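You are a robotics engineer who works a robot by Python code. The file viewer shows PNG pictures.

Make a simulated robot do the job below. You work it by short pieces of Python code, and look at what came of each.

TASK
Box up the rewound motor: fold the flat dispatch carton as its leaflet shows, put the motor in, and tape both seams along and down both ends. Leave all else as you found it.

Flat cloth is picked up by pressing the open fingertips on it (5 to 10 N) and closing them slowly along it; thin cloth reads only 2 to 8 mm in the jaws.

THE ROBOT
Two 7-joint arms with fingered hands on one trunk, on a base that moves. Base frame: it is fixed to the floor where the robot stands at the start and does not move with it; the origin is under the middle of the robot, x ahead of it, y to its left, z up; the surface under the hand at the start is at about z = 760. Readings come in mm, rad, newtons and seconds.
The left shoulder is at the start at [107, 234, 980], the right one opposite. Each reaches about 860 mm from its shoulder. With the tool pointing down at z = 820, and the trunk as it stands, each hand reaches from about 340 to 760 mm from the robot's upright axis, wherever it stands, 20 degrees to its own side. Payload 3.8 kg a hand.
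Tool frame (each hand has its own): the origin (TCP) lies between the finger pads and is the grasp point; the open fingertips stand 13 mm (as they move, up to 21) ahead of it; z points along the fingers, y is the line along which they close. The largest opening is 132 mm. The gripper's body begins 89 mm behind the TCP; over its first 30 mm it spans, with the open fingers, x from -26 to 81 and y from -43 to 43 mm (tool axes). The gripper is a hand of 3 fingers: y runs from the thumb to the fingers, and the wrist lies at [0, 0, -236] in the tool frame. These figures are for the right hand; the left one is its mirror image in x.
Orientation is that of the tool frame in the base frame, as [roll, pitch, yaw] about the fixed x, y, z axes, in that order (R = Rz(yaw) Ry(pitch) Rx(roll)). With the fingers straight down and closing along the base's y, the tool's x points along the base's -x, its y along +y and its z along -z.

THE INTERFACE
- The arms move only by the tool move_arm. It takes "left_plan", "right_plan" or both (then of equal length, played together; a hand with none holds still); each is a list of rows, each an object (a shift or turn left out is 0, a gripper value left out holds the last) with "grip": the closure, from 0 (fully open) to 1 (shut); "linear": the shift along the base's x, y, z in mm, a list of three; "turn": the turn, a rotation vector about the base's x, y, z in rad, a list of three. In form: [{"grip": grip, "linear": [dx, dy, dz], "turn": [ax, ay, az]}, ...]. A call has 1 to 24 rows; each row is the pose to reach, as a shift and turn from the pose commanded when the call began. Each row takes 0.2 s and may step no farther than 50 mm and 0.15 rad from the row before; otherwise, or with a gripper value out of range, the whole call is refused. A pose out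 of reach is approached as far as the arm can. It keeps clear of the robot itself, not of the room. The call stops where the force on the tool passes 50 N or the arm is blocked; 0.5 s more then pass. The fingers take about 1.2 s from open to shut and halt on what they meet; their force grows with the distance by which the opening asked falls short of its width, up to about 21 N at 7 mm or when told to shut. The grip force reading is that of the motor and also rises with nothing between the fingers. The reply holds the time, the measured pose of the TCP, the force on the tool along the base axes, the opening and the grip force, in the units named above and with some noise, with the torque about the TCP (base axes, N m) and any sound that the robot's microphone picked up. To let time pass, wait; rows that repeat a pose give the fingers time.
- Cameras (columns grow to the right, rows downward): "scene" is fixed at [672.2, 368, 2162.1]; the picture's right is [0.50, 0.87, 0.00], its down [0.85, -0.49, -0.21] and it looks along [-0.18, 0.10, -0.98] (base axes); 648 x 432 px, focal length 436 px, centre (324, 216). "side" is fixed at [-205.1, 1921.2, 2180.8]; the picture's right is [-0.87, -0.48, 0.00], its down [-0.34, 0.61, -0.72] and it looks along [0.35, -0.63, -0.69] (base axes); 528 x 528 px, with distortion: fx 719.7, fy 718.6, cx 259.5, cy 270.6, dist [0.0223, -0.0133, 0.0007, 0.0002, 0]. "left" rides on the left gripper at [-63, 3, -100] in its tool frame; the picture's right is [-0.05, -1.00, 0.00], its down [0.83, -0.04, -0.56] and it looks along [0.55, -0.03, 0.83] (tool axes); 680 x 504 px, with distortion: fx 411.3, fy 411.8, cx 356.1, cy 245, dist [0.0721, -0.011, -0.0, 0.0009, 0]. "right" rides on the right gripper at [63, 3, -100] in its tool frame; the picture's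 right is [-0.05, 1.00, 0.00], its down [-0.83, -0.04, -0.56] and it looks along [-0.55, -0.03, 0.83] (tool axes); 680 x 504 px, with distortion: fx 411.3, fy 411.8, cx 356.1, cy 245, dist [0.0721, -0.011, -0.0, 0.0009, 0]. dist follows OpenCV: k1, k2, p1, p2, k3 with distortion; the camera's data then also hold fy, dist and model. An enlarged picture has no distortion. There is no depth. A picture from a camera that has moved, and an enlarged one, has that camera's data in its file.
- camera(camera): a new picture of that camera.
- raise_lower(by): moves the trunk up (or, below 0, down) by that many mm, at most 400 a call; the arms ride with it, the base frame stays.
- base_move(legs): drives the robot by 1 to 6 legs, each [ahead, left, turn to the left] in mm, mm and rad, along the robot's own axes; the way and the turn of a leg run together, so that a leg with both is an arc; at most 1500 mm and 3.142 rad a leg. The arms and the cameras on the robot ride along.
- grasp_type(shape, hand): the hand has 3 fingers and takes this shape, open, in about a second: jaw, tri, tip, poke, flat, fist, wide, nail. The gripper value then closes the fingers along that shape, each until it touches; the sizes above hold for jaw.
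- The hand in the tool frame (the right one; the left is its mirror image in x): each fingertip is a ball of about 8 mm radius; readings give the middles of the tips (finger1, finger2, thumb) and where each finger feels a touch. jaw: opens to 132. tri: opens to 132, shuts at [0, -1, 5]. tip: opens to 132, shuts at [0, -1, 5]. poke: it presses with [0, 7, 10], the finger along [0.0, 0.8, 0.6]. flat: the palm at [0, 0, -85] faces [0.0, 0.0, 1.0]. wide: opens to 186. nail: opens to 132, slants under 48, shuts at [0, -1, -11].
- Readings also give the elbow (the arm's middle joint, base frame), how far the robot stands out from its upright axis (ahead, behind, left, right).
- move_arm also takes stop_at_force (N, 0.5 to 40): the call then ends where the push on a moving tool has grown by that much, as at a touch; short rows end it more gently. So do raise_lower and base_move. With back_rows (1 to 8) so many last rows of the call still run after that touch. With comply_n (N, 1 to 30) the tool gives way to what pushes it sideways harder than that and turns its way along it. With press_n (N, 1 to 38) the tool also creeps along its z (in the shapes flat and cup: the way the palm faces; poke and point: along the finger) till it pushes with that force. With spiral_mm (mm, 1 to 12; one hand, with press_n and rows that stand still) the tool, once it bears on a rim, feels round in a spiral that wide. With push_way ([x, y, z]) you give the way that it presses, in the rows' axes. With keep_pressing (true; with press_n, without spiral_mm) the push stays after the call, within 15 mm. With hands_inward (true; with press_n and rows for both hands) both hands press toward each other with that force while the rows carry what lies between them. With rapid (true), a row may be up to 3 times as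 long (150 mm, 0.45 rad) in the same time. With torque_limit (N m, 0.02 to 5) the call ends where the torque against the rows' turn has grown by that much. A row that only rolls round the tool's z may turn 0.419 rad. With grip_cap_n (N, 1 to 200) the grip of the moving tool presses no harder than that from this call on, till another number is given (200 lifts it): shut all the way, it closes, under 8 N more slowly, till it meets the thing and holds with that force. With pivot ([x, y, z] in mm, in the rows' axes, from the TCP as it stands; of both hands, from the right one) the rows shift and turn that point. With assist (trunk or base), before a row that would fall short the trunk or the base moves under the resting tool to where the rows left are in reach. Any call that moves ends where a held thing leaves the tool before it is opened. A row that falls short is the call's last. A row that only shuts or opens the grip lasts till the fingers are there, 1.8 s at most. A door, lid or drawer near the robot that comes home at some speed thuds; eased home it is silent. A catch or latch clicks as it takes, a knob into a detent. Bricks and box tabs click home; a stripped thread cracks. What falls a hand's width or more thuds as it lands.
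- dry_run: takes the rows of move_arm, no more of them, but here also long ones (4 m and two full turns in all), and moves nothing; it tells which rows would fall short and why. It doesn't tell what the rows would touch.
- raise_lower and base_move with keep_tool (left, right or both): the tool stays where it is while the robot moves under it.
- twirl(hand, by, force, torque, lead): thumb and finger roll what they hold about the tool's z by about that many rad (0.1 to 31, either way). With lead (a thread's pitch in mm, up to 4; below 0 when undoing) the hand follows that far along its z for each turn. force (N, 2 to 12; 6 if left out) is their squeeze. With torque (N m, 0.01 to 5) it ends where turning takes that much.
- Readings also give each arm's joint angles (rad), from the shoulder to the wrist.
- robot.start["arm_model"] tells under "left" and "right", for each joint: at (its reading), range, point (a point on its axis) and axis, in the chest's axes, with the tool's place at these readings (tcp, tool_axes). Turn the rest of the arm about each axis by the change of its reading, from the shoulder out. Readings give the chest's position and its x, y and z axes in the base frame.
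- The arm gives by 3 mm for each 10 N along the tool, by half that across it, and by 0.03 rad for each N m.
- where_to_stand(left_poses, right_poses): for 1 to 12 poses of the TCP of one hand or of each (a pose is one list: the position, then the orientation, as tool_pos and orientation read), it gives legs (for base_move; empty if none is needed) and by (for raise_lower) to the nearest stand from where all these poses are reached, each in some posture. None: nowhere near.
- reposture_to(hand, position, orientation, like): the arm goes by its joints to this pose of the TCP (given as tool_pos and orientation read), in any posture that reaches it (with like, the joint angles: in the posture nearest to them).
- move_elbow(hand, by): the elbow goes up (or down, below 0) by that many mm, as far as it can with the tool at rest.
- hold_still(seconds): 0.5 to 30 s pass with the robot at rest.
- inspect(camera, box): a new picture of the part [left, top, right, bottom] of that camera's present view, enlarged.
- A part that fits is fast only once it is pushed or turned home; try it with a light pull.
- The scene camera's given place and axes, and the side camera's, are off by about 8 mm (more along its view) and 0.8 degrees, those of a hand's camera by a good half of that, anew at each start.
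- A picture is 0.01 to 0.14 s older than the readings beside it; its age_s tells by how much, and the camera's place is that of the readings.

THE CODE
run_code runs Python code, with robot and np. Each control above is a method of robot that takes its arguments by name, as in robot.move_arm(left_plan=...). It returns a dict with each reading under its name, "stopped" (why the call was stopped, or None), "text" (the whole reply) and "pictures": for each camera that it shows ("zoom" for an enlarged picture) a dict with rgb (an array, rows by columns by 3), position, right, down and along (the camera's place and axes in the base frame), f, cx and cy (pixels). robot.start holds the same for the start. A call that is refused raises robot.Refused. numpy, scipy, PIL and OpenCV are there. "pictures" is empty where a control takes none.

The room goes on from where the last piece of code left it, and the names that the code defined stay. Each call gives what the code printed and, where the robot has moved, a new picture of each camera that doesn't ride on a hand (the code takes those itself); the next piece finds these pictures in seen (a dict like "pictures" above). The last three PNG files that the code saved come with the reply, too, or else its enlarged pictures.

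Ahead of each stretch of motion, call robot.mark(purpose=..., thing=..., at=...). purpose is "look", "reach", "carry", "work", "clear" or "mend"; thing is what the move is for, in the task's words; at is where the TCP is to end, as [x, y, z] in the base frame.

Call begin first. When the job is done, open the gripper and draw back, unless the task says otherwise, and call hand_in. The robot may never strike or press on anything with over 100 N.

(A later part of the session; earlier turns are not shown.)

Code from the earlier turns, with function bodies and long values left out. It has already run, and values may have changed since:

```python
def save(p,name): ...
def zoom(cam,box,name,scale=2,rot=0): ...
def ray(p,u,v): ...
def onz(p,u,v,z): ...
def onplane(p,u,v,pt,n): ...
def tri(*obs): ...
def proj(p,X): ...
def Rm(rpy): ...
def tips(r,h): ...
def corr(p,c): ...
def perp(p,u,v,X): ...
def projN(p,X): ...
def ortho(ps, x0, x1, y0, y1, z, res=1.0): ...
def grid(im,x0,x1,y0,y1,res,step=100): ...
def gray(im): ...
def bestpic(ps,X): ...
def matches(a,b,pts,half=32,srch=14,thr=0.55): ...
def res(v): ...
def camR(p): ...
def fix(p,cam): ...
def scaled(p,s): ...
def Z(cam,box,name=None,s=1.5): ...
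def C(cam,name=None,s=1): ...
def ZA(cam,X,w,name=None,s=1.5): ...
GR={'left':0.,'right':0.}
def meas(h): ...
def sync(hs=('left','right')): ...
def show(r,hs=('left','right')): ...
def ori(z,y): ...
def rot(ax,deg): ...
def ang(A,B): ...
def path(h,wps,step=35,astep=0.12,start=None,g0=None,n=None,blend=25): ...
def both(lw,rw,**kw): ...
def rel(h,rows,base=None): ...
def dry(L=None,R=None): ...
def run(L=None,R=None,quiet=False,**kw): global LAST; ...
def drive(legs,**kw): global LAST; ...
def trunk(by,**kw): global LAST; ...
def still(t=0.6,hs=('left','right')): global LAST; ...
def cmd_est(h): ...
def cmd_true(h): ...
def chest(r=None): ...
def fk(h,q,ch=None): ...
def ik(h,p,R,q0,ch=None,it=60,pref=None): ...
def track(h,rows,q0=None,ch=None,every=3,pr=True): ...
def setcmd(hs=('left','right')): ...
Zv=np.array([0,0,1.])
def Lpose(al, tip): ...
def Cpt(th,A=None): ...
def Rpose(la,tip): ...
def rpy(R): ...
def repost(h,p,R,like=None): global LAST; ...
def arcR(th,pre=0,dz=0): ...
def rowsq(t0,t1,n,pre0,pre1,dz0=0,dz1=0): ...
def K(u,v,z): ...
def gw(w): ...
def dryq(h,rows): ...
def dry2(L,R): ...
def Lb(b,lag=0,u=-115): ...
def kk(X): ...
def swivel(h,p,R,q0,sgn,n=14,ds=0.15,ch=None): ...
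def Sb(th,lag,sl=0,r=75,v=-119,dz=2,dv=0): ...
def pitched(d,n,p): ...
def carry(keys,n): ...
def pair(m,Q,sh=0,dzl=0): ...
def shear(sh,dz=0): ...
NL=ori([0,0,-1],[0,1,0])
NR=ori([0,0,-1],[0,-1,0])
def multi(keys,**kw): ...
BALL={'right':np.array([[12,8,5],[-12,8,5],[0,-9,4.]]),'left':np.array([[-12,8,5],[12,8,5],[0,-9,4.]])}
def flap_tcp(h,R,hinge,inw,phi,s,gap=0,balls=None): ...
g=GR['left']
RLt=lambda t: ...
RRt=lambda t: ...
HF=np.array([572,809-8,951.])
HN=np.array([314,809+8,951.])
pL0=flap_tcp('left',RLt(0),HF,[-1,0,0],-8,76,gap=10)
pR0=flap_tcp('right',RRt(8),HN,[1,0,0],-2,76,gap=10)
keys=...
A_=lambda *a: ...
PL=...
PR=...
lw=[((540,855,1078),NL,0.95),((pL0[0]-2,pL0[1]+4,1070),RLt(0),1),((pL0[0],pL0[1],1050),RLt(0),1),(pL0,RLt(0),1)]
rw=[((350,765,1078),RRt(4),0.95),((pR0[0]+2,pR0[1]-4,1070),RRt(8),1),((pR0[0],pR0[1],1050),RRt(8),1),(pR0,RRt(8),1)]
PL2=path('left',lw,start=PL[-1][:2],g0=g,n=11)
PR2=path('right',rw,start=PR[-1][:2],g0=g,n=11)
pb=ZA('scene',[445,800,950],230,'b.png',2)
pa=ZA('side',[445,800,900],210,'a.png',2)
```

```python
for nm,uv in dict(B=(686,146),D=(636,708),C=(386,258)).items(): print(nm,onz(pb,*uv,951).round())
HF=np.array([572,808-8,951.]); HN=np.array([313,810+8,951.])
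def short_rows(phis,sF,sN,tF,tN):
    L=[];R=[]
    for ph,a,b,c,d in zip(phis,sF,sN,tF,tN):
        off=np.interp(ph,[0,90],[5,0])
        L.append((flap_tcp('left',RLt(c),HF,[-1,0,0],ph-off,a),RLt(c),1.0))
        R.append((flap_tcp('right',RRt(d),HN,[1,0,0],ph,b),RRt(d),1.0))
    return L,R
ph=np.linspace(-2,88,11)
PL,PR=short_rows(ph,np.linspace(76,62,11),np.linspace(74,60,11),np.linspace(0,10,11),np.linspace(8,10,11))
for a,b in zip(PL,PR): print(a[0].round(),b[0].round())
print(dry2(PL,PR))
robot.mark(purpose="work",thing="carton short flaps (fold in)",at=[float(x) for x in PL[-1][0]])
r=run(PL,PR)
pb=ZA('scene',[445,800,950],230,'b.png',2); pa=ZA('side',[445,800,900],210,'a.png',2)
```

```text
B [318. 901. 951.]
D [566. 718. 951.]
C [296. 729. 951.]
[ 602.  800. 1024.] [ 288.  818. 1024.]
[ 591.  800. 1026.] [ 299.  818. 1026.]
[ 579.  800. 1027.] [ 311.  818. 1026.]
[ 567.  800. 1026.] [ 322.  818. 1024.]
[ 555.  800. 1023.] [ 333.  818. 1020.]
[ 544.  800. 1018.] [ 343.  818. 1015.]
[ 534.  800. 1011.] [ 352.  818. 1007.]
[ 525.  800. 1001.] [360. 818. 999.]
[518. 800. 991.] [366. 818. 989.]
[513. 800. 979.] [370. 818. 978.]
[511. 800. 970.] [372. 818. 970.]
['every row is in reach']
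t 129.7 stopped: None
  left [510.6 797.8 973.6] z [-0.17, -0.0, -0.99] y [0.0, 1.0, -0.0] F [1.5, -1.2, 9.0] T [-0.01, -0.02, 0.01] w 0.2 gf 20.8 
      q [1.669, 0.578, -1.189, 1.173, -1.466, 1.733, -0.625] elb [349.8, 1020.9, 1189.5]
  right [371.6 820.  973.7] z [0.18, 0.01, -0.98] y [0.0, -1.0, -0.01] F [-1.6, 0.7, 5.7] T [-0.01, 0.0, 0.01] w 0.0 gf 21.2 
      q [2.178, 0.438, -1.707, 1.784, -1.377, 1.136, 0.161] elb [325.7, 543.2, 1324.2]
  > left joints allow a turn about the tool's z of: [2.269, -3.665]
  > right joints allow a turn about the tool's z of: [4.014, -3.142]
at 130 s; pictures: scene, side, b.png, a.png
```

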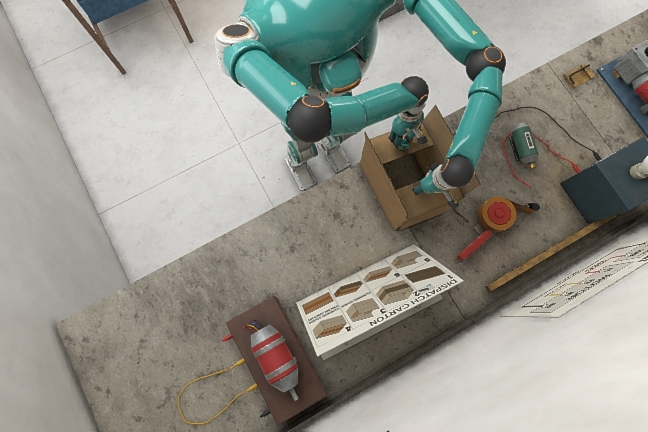

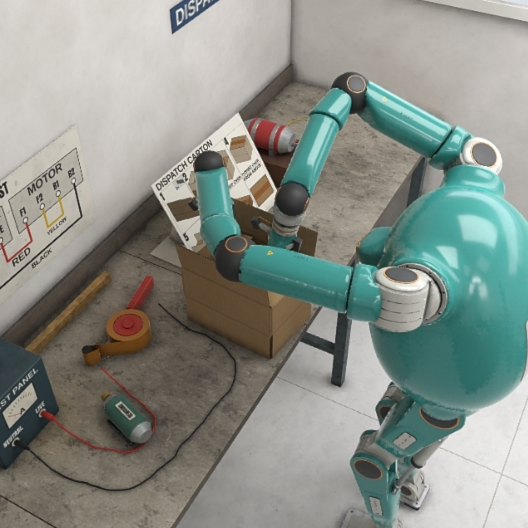

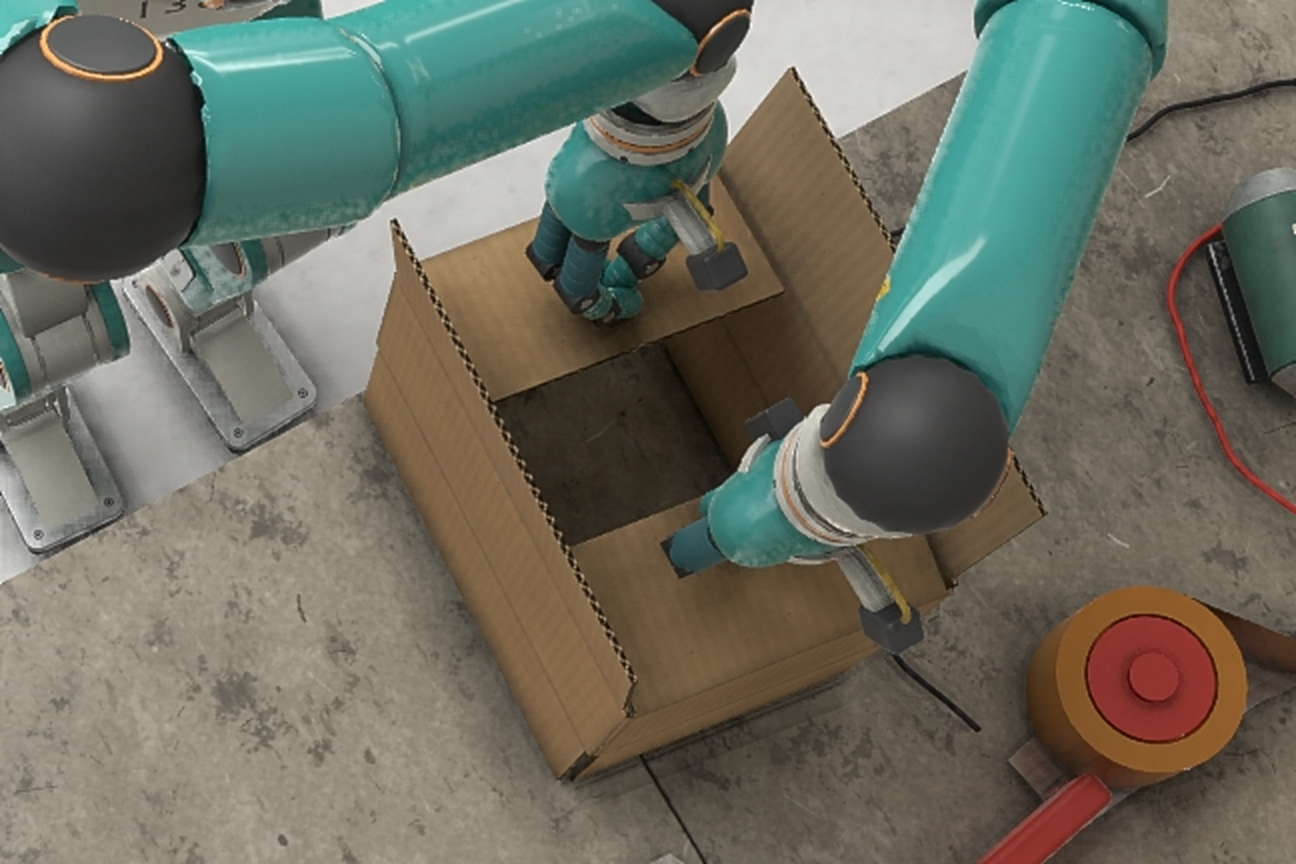

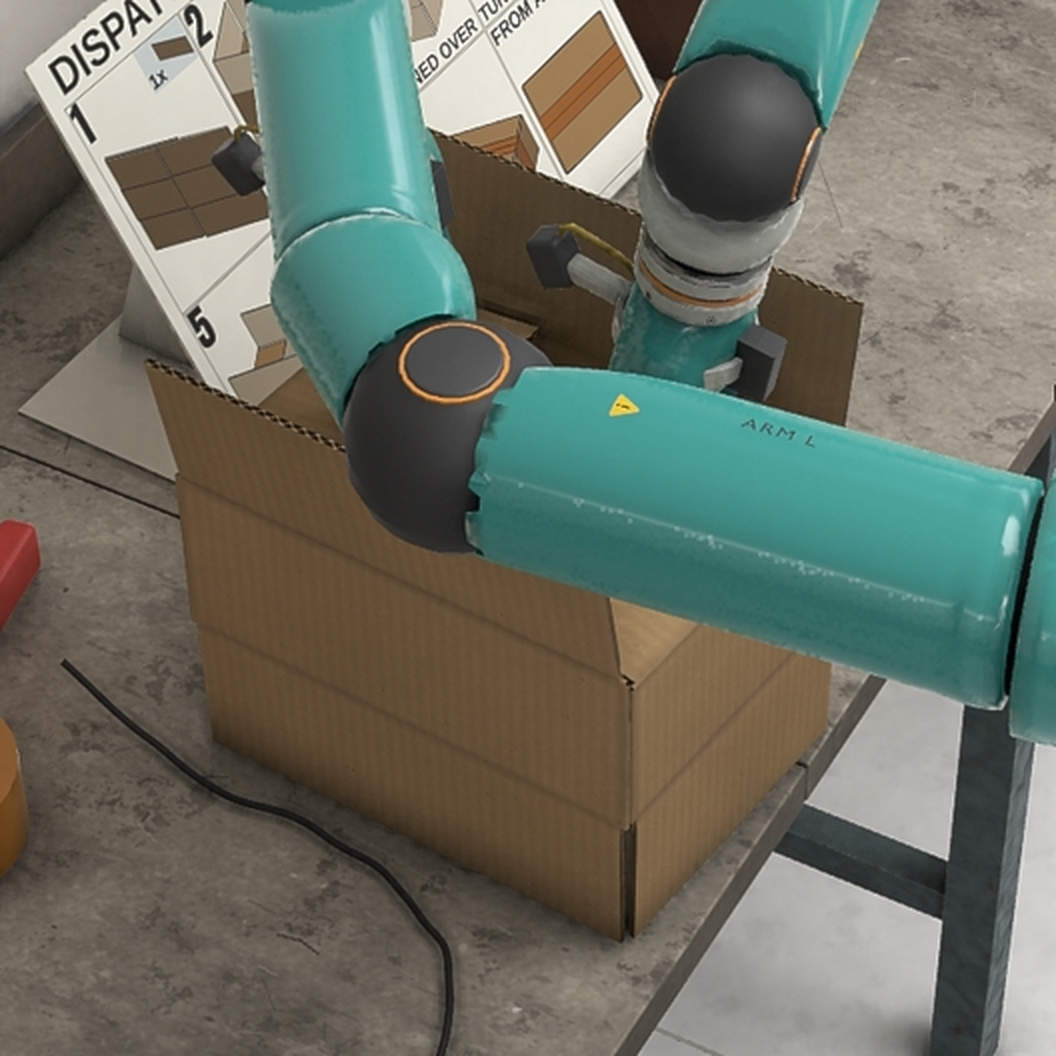

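```python
for nm,uv in dict(B=(724,172),A=(953,590),D=(632,716),nearTipL=(782,292),farTipL=(928,535),farTipR=(572,547)).items(): print(nm,onz(pb,*uv,951).round())
print('B side',onz(pa,629,683,951).round(),'A side',onz(pa,178,477,951).round())
print('tips long L',tri((pb,1045,513),(pa,148,361)), onz(pb,793,68,1038).round())
print('tips long R',tri((pb,394,220),(pa,862,303)), onz(pb,634,680,1040).round())
pl=C('left','c.png',1.5); pr=C('right','d.png',1.5)
```

```text
B [340. 911. 951.]
A [592. 892. 951.]
D [569. 714. 951.]
nearTipL [413. 902. 951.]
farTipL [561. 897. 951.]
farTipR [478. 733. 951.]
B side [330. 909. 951.] A side [591. 893. 951.]
tips long L (array([ 587.2,  911. , 1043. ]), [0.3, 0.3]) [ 334.  931. 1038.]
tips long R (array([ 309.5,  714.3, 1043.9]), [0.3, 0.3]) [ 562.  698. 1040.]
at 130 s; pictures: c.png, d.png
```

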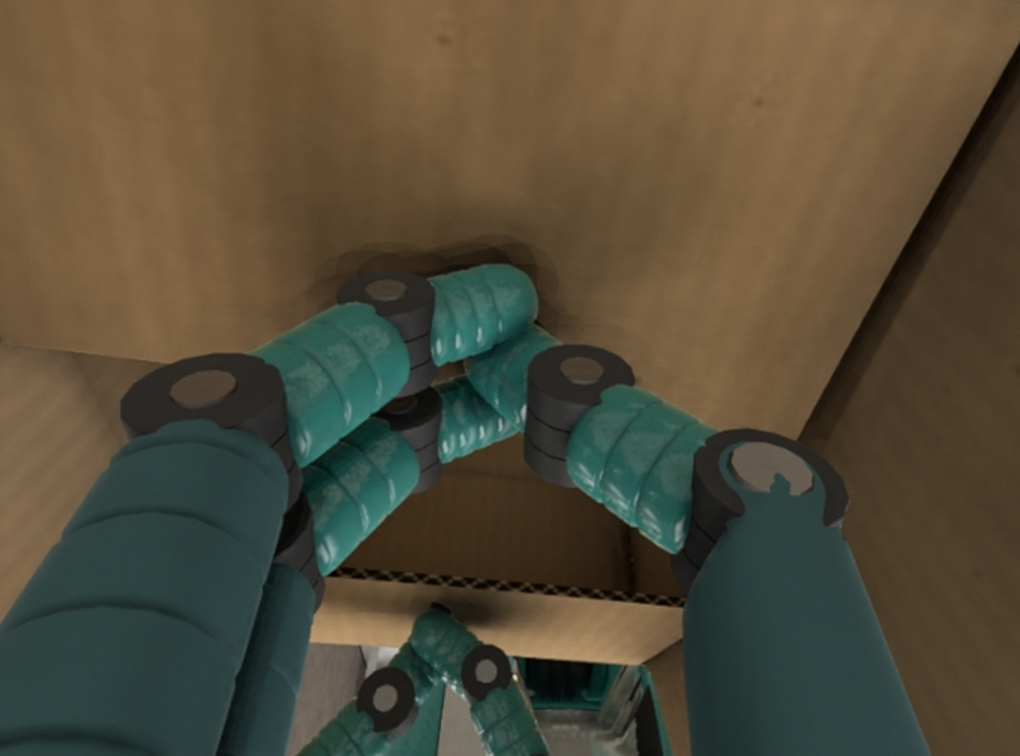

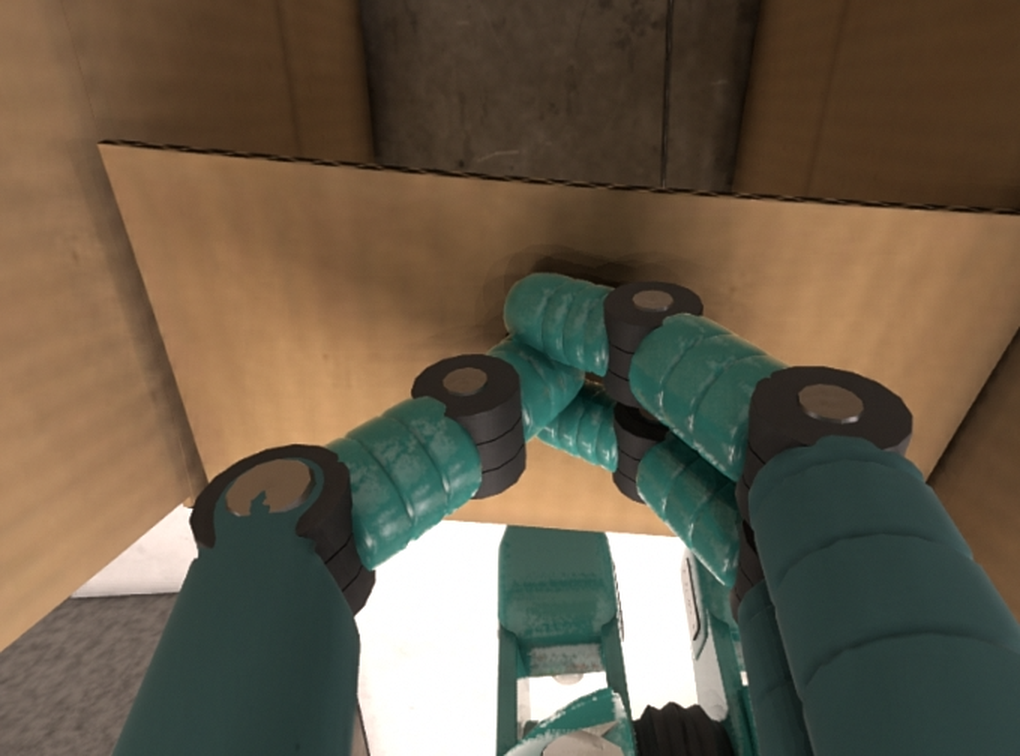

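```python
e=np.array([0.993,-0.122,0]); HF=np.array([577.5,792,951.]); HN=np.array([321,824,951.])
def short_rows(phis,sF,sN,tF,tN):
    L=[];R=[]
    for ph,a,b,c,d in zip(phis,sF,sN,tF,tN):
        L.append((flap_tcp('left',RLt(c),HF,-e,ph,a),RLt(c),1.0))
        R.append((flap_tcp('right',RRt(d),HN,e,ph,b),RRt(d),1.0))
    return L,R
ph=np.linspace(96,145,7)
PL,PR=short_rows(ph,np.linspace(67,70,7),np.linspace(54,70,7),np.linspace(10,4,7),np.linspace(10,4,7))
for a,b in zip(PL,PR): print(a[0].round(),b[0].round())
print(dry2(PL,PR))
r=run(PL,PR,stop_at_force=10)
pb=ZA('scene',[445,800,950],230,'b.png',2); pl=C('left','c.png',1.5); pr=C('right','d.png',1.5)
```

```text
[509. 800. 962.] [376. 817. 963.]
[508. 801. 953.] [380. 817. 956.]
[508. 801. 944.] [383. 816. 947.]
[508. 800. 934.] [384. 816. 937.]
[511. 800. 925.] [384. 816. 927.]
[515. 800. 915.] [382. 816. 917.]
[520. 799. 906.] [379. 817. 906.]
['every row is in reach']
t 132.9 stopped: None
  left [519.7 798.7 907.1] z [-0.07, 0.0, -1.0] y [0.0, 1.0, 0.0] F [-1.0, 0.2, 1.8] T [0.02, 0.0, 0.02] w 0.2 gf 21.2 
      q [1.569, 0.569, -1.248, 1.236, -1.593, 1.574, -0.599] elb [345.2, 1027.3, 1156.4]
  right [379.3 817.  908.2] z [0.07, 0.0, -1.0] y [-0.0, -1.0, -0.0] F [1.5, -0.3, 2.4] T [-0.01, 0.06, 0.01] w 0.0 gf 20.5 
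      q [2.028, 0.375, -1.759, 1.665, -1.381, 1.093, 0.065] elb [339.3, 547.9, 1274.0]
  > left joints allow a turn about the tool's z of: [2.269, -3.491]
  > right joints allow a turn about the tool's z of: [4.014, -2.967]
at 133 s; pictures: scene, side, b.png, c.png, d.png
```

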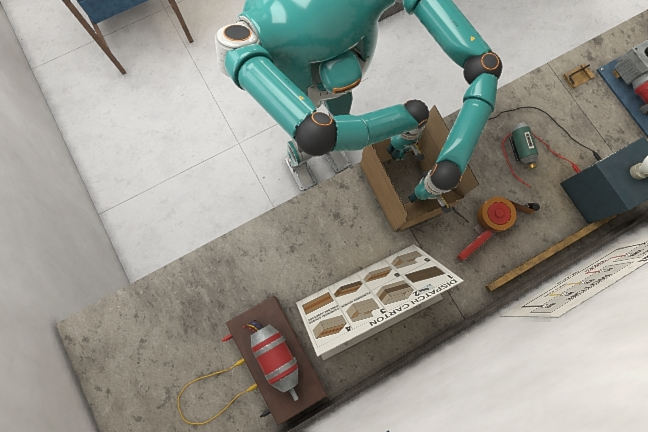

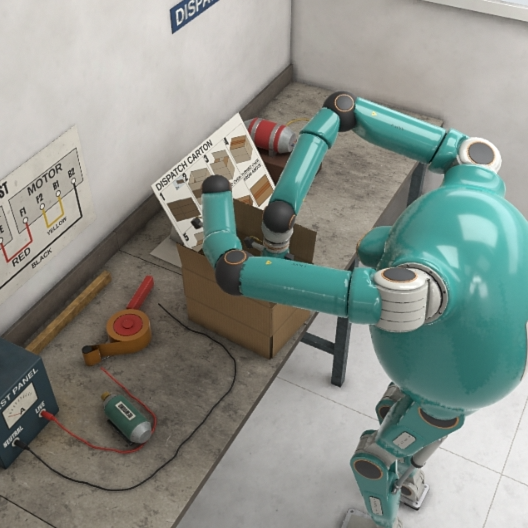

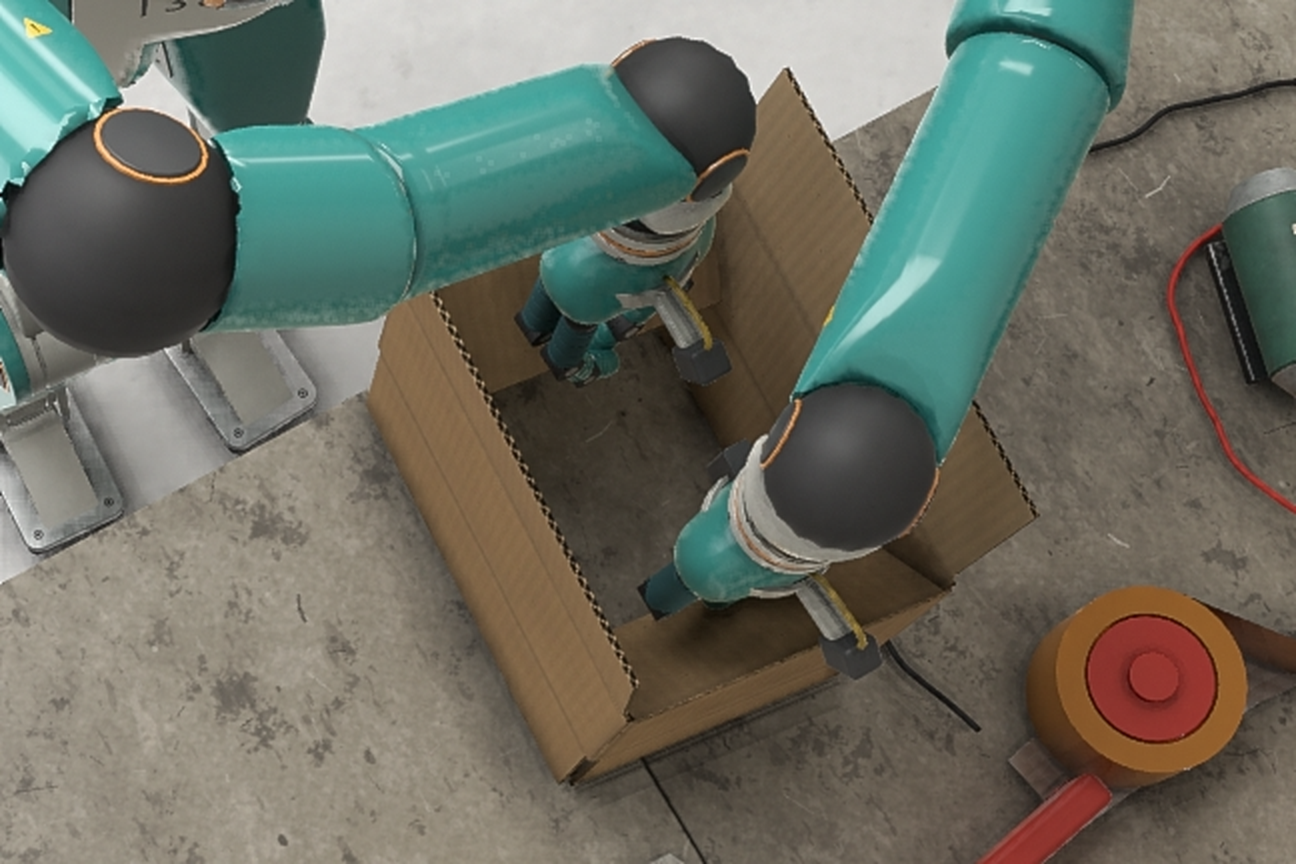

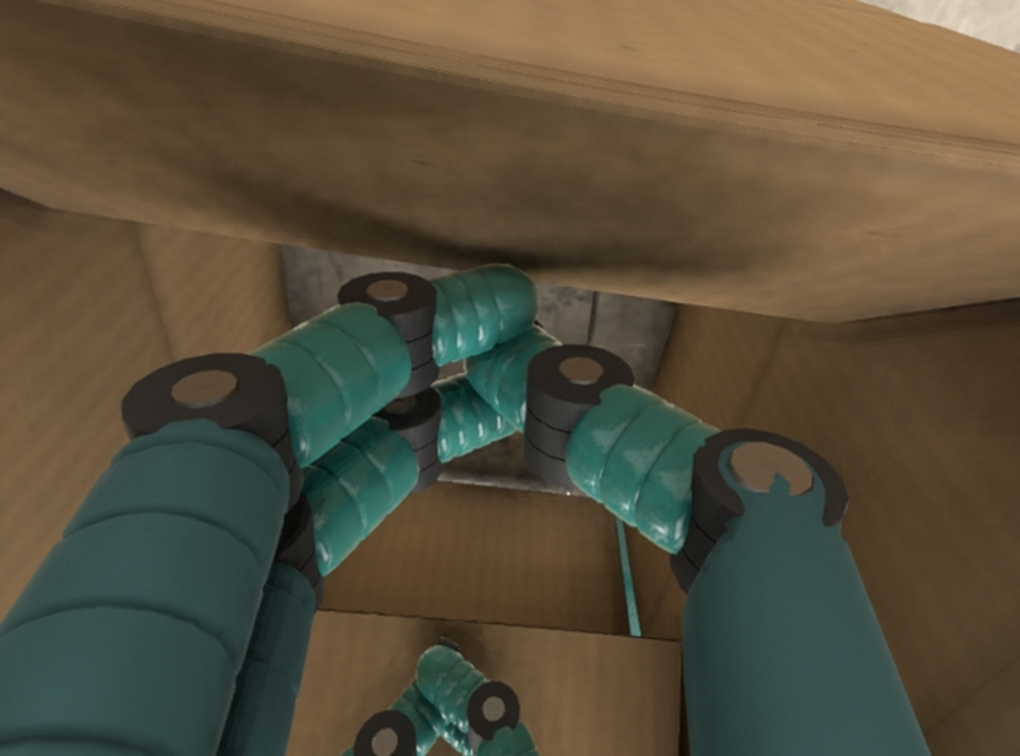

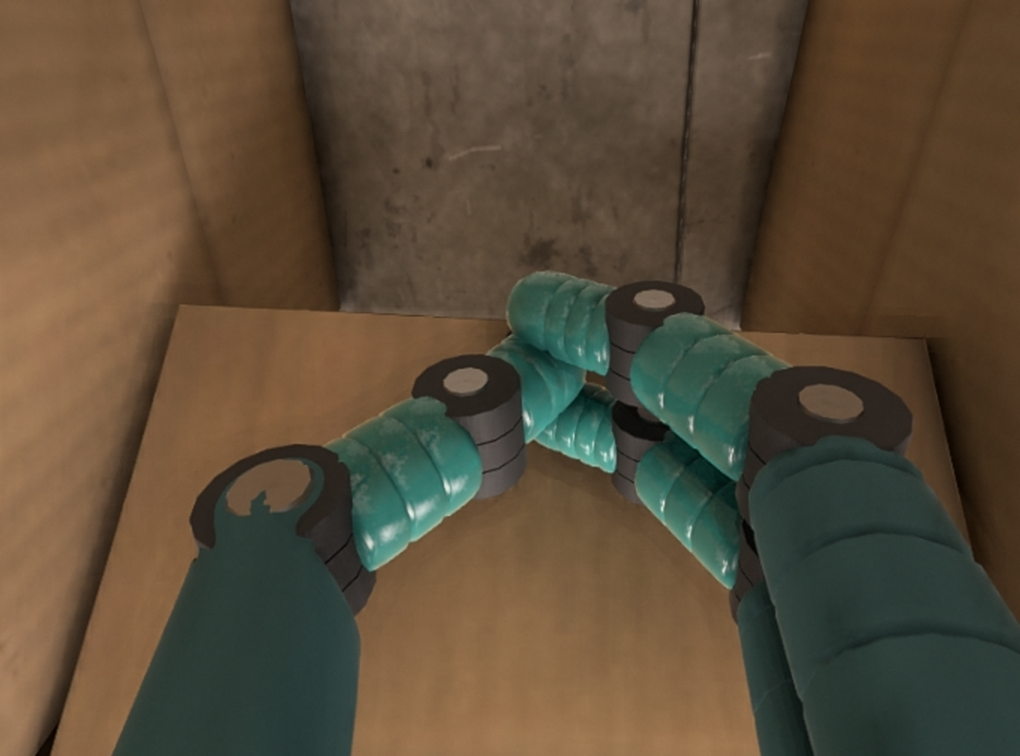

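```python
PL=[(A_(512,800,925),RLt(4),1.),(A_(508,800,945),RLt(4),1.),(A_(508,803,970),RLt(4),1.),(A_(508,808,1000),RLt(4),1.),(A_(506,814,1030),RLt(4),1.)]
PR=[(A_(384,816,927),RRt(4),1.),(A_(384,816,947),RRt(4),1.),(A_(382,814,970),RRt(4),1.),(A_(380,810,1000),RRt(4),1.),(A_(380,804,1030),RRt(4),1.)]
print(dry2(PL,PR))
robot.mark(purpose="clear",thing="carton short flaps",at=[506,814,1030])
r=run(PL,PR)
pb=ZA('scene',[445,800,950],230,'b.png',2); pl=C('left','c.png',1.5); pr=C('right','d.png',1.5)
```

```text
['every row is in reach']
t 134.5 stopped: None
  left [ 505.8  814.4 1029.4] z [-0.07, 0.0, -1.0] y [0.0, 1.0, 0.0] F [0.1, 0.5, -0.3] T [-0.01, 0.0, 0.04] w 0.2 gf 21.7 
      q [1.719, 0.684, -1.157, 1.33, -1.461, 1.754, -0.552] elb [340.7, 1045.7, 1221.3]
  right [ 379.4  804.3 1028.7] z [0.07, 0.0, -1.0] y [-0.0, -1.0, -0.0] F [0.6, -0.9, 0.3] T [0.02, -0.01, -0.01] w 0.0 gf 21.1 
      q [2.182, 0.524, -1.616, 1.693, -1.189, 1.274, -0.035] elb [323.4, 516.5, 1341.9]
  > left joints allow a turn about the tool's z of: [2.443, -3.491]
  > right joints allow a turn about the tool's z of: [4.014, -2.967]
at 134 s; pictures: scene, side, b.png, c.png, d.png
```

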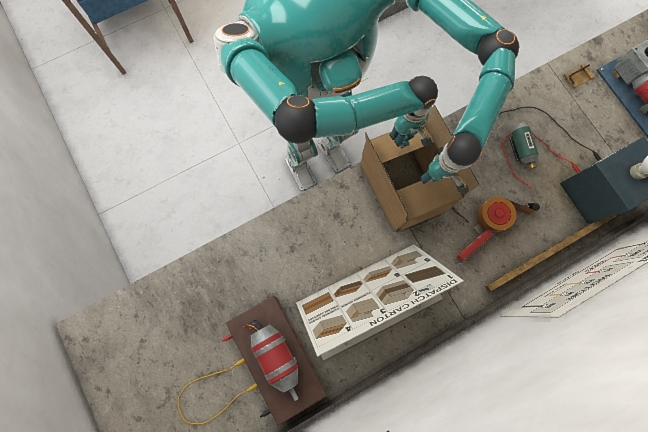

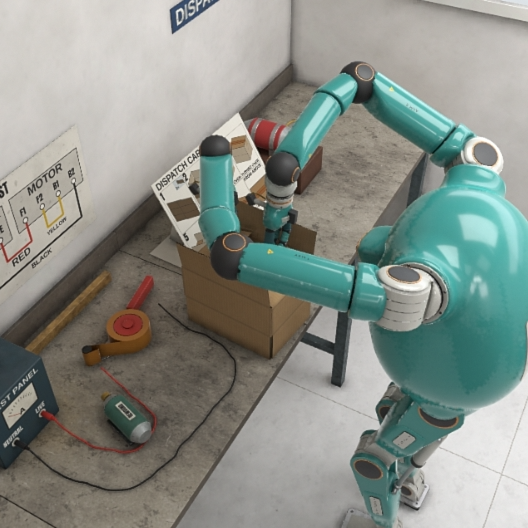

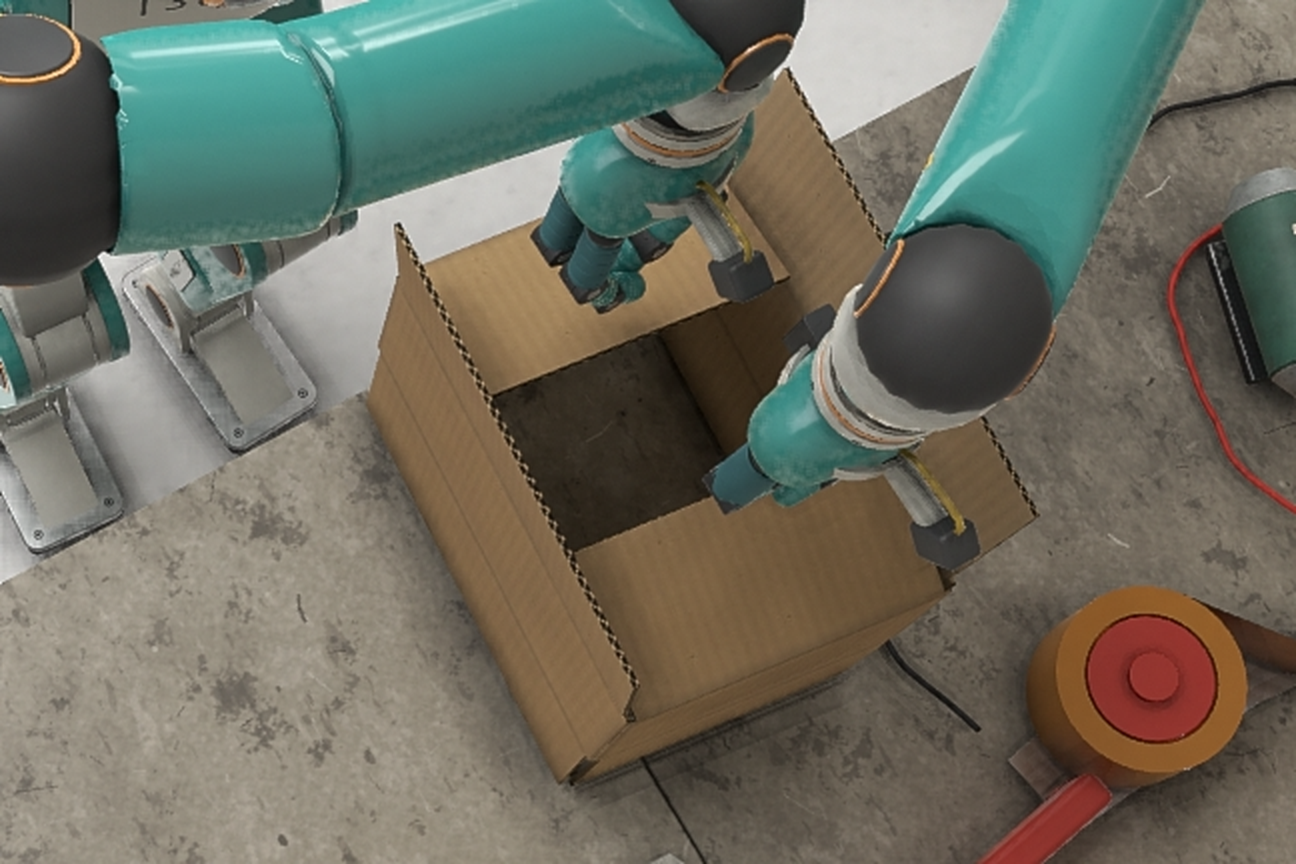

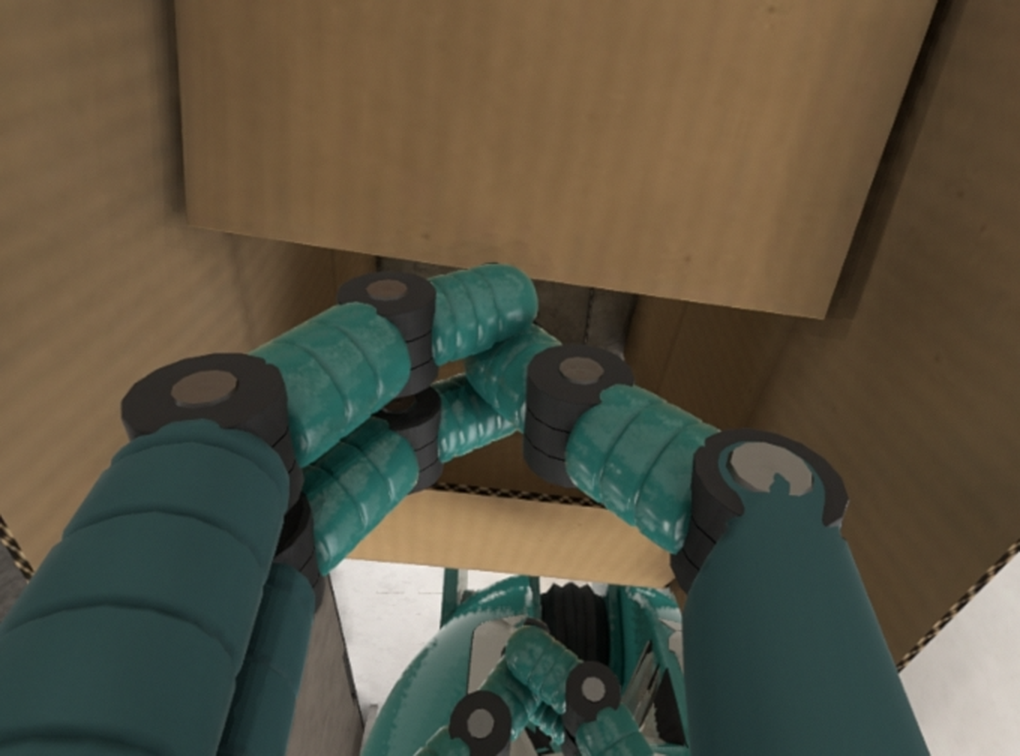

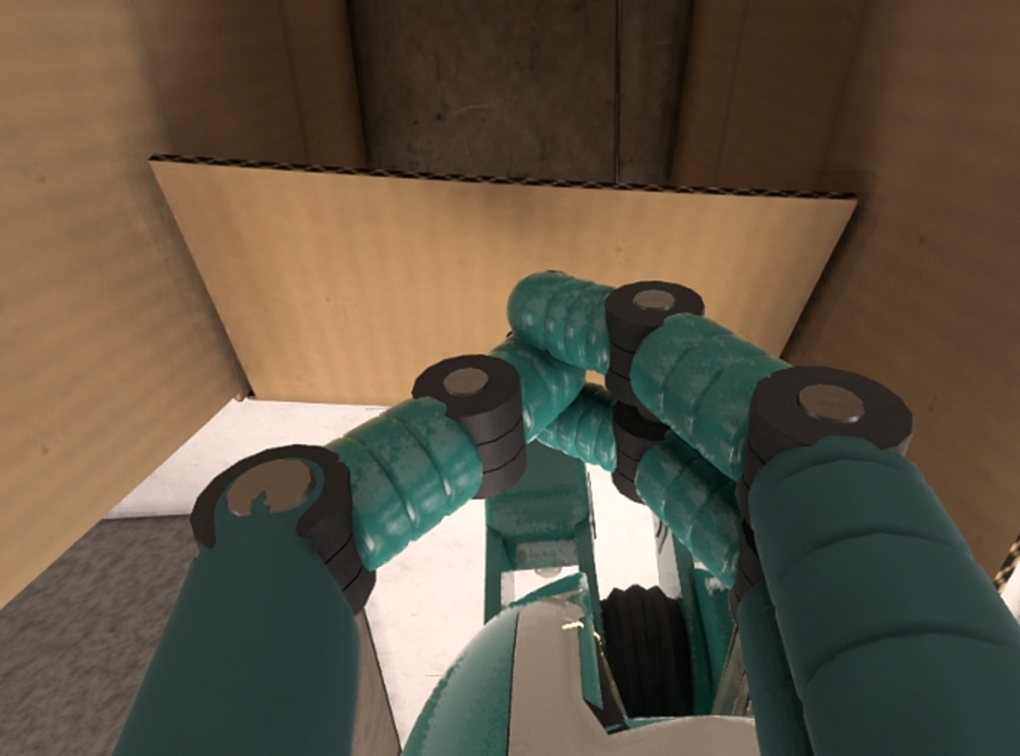

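```python
print('near tip L',tri((pb,789,278),(pr,151,160)))
# distance between corners
for z in (960,970,980,990): 
    a=onz(pr,151,160,z); b=onz(pr,857,199,z); c=onz(pl,189,226,z); d=onz(pl,825,319,z)
    print(z,'near',a.round(),b.round(),round(np.linalg.norm(a-b)),' far',c.round(),d.round(),round(np.linalg.norm(c-d)))
    print('   scene far edge',onz(pb,580,549,z).round(),onz(pb,700,499,z).round(),' near edge',onz(pb,497,397,z).round(),onz(pb,789,278,z).round())
print('hinge near',onz(pr,253,399,951).round(),onz(pr,240,399,951).round())
```

```text
near tip L (array([415.8, 890.3, 994. ]), [1.4, 1.4])
960 near [409. 912. 960.] [388. 720. 960.] 193  far [496. 904. 960.] [474. 710. 960.] 195
   scene far edge [483. 733. 960.] [490. 801. 960.]  near edge [392. 738. 960.] [410. 905. 960.]
970 near [410. 906. 970.] [391. 725. 970.] 182  far [501. 899. 970.] [480. 716. 970.] 184
   scene far edge [484. 730. 970.] [491. 797. 970.]  near edge [395. 735. 970.] [412. 901. 970.]
980 near [412. 899. 980.] [394. 730. 980.] 171  far [506. 893. 980.] [486. 722. 980.] 172
   scene far edge [486. 727. 980.] [493. 794. 980.]  near edge [397. 732. 980.] [414. 896. 980.]
990 near [414. 893. 990.] [396. 734. 990.] 160  far [511. 887. 990.] [493. 728. 990.] 160
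   scene far edge [487. 724. 990.] [494. 790. 990.]  near edge [399. 729. 990.] [416. 892. 990.]
hinge near [327. 912. 951.] [327. 916. 951.]
at 134 s; pictures: none, as the robot has not moved
```

```python
print(onz(pb,787,68,1041).round(),onz(pb,1037,517,1041).round(),onz(pb,398,224,1041).round(),onz(pb,636,686,1041).round())
yaw=-4; ey=rot([0,0,1],yaw)@np.array([0,1.,0]); ex=rot([0,0,1],yaw)@np.array([1.,0,0])
cen=np.array([449.5,811.5,951.])
LL=lambda t: rot(ex,-t)@rot([0,0,1],90+yaw)@NL
RR=lambda t: rot(ex,t)@rot([0,0,1],-90+yaw)@NR
print(LL(12).round(2),RR(12).round(2))
HL=cen+88*ey+8*ex; HR=cen-88*ey+8*ex
pL0=flap_tcp('left',LL(16),HL,-ey,-12,76,gap=10); pR0=flap_tcp('right',RR(16),HR,ey,-12,76,gap=10)
print(pL0,pR0)
lw=[((500,835,1070),rot([0,0,1],12)@NL,1),((pL0[0]+2,pL0[1]-6,1072),rot([0,0,1],-8)@LL(14),1),((pL0[0],pL0[1],1050),LL(16),1),(pL0,LL(16),1)]
rw=[((390,785,1070),rot([0,0,1],-12)@NR,1),((pR0[0]-2,pR0[1]+6,1072),rot([0,0,1],8)@RR(14),1),((pR0[0],pR0[1],1050),RR(16),1),(pR0,RR(16),1)]
PL,PR=multi(list(zip(lw,rw)),step=25,astep=0.14)
for a,b in zip(PL,PR): print(a[0].round(),b[0].round())
print(dry2(PL,PR)); qL=track('left',PL,every=5);qR=track('right',PR,every=5)
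```

```text
[ 333.  927. 1041.] [ 587.  908. 1041.] [ 312.  716. 1041.] [ 565.  697. 1041.]
[[-0.1 -1.  -0. ]
 [-1.   0.1 -0.2]
 [ 0.2 -0.  -1. ]] [[-0.1 -1.   0. ]
 [-1.   0.1  0.2]
 [-0.2  0.  -1. ]]
[ 466.9  946.  1018.6] [ 448.   675.9 1018.6]
[ 503.  825. 1051.] [ 385.  794. 1051.]
[ 500.  836. 1070.] [ 391.  784. 1070.]
[ 496.  847. 1070.] [ 396.  773. 1070.]
[ 493.  858. 1070.] [ 402.  763. 1070.]
[ 490.  869. 1071.] [ 408.  752. 1071.]
[ 487.  879. 1071.] [ 414.  741. 1071.]
[ 484.  890. 1071.] [ 419.  731. 1071.]
[ 481.  901. 1071.] [ 425.  720. 1071.]
[ 477.  912. 1071.] [ 431.  710. 1071.]
[ 474.  922. 1072.] [ 437.  699. 1072.]
[ 471.  933. 1072.] [ 442.  689. 1072.]
[ 468.  942. 1064.] [ 447.  680. 1064.]
[ 467.  946. 1043.] [ 448.  676. 1043.]
[ 467.  946. 1019.] [ 448.  676. 1019.]
['every row is in reach']
l 0 [ 503.  825. 1051.] [1.78, 0.76, -1.22, 1.4, -1.4, 1.71, -0.43] err 0 0.0 elb [ 333. 1063. 1247.] wr [ 511.  826. 1287.]
l 5 [ 487.  879. 1071.] [1.91, 1.0, -1.44, 1.52, -1.16, 1.55, 0.04] err 0 0.0 elb [ 297. 1120. 1293.] wr [ 500.  901. 1306.]
l 10 [ 471.  933. 1072.] [1.91, 1.22, -1.52, 1.63, -1.04, 1.43, 0.48] err 0 0.0 elb [ 254. 1176. 1300.] wr [ 484.  986. 1302.]
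l 13 [ 467.  946. 1019.] [1.8, 1.29, -1.55, 1.72, -1.09, 1.26, 0.66] err 0 0.0 elb [ 241. 1199. 1278.] wr [ 471. 1011. 1246.]
r 0 [ 385.  794. 1051.] [2.19, 0.55, -1.59, 1.65, -1.13, 1.33, 0.0] err 0 0.0 elb [ 317.  507. 1345.] wr [ 377.  794. 1287.]
r 5 [ 414.  741. 1071.] [2.14, 0.75, -1.6, 1.65, -1.03, 1.32, 0.44] err 0 0.0 elb [ 312.  444. 1343.] wr [ 425.  718. 1306.]
r 10 [ 442.  689. 1072.] [2.08, 0.95, -1.61, 1.71, -1.02, 1.24, 0.94] err 0 0.0 elb [ 297.  379. 1331.] wr [ 448.  635. 1302.]
r 13 [ 448.  676. 1019.] [1.97, 1.0, -1.63, 1.8, -1.15, 1.09, 1.18] err 0 0.0 elb [ 298.  356. 1303.] wr [ 444.  611. 1246.]
at 134 s; pictures: scene, side
```

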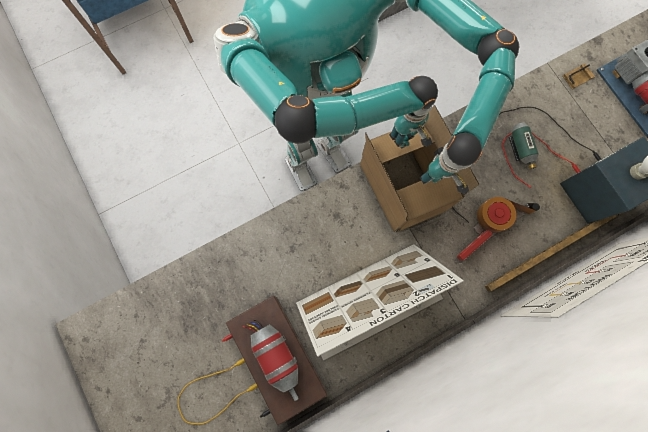

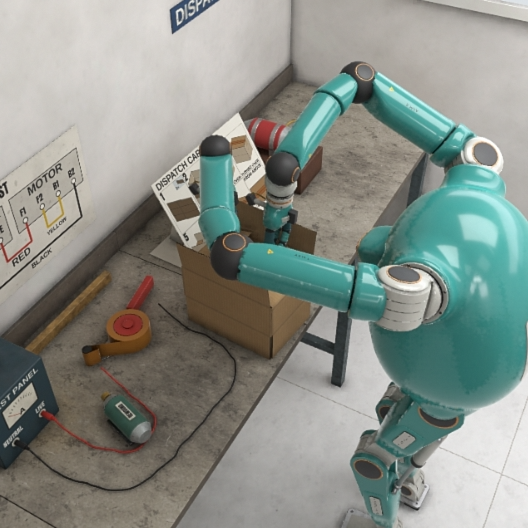

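```python
robot.mark(purpose="reach",thing="carton long flaps",at=[float(x) for x in pL0])
r=run(PL,PR,quiet=True)
def long_rows(phis,s,t):
    L=[];R=[]
    for ph,a,c in zip(phis,s,t):
        L.append((flap_tcp('left',LL(c),HL,-ey,ph,a),LL(c),1.0))
        R.append((flap_tcp('right',RR(c),HR,ey,ph,a),RR(c),1.0))
    return L,R
ph=np.linspace(-12,40,7)
PL,PR=long_rows(ph,np.linspace(76,70,7),np.linspace(16,16,7))
print(dry2(PL,PR))
robot.mark(purpose="work",thing="carton long flaps (fold in)",at=[float(x) for x in PL[-1][0]])
r=run(PL,PR,stop_at_force=13)
pb=ZA('scene',[445,800,950],230,'b.png',2); pa=ZA('side',[445,800,900],210,'a.png',2)
```

```text
['every row is in reach']
t 140.0 stopped: stopped in row 5 (left hand): the force on the tool changed by as much as was asked; the commanded pose now lies on the row's line, as far along as the tool got
  left [ 466.   915.9 1027. ] z [-0.02, -0.26, -0.96] y [-1.0, 0.07, 0.01] F [-0.1, 3.1, -1.1] T [0.02, 0.02, 0.02] w 0.2 gf 20.7 
      q [1.525, 1.166, -1.08, 1.723, -1.285, 1.491, 0.829] elb [265.3, 1191.1, 1217.6]
  right [ 450.2  706.4 1026.6] z [0.02, 0.27, -0.96] y [-1.0, 0.08, -0.0] F [0.8, -3.7, -1.3] T [-0.04, -0.03, -0.01] w 0.0 gf 21.0 
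      q [2.164, 0.89, -1.85, 1.751, -0.983, 0.962, 1.141] elb [296.6, 399.1, 1346.3]
  > left joints allow a turn about the tool's z of: [3.84, -2.269]
  > right joints allow a turn about the tool's z of: [2.443, -4.189]
  > stopped in row 5 (left hand): the force on the tool changed by as much as was asked; the commanded pose now lies on the row's line, as far along as the tool got
at 140 s; pictures: scene, side, b.png, a.png
```

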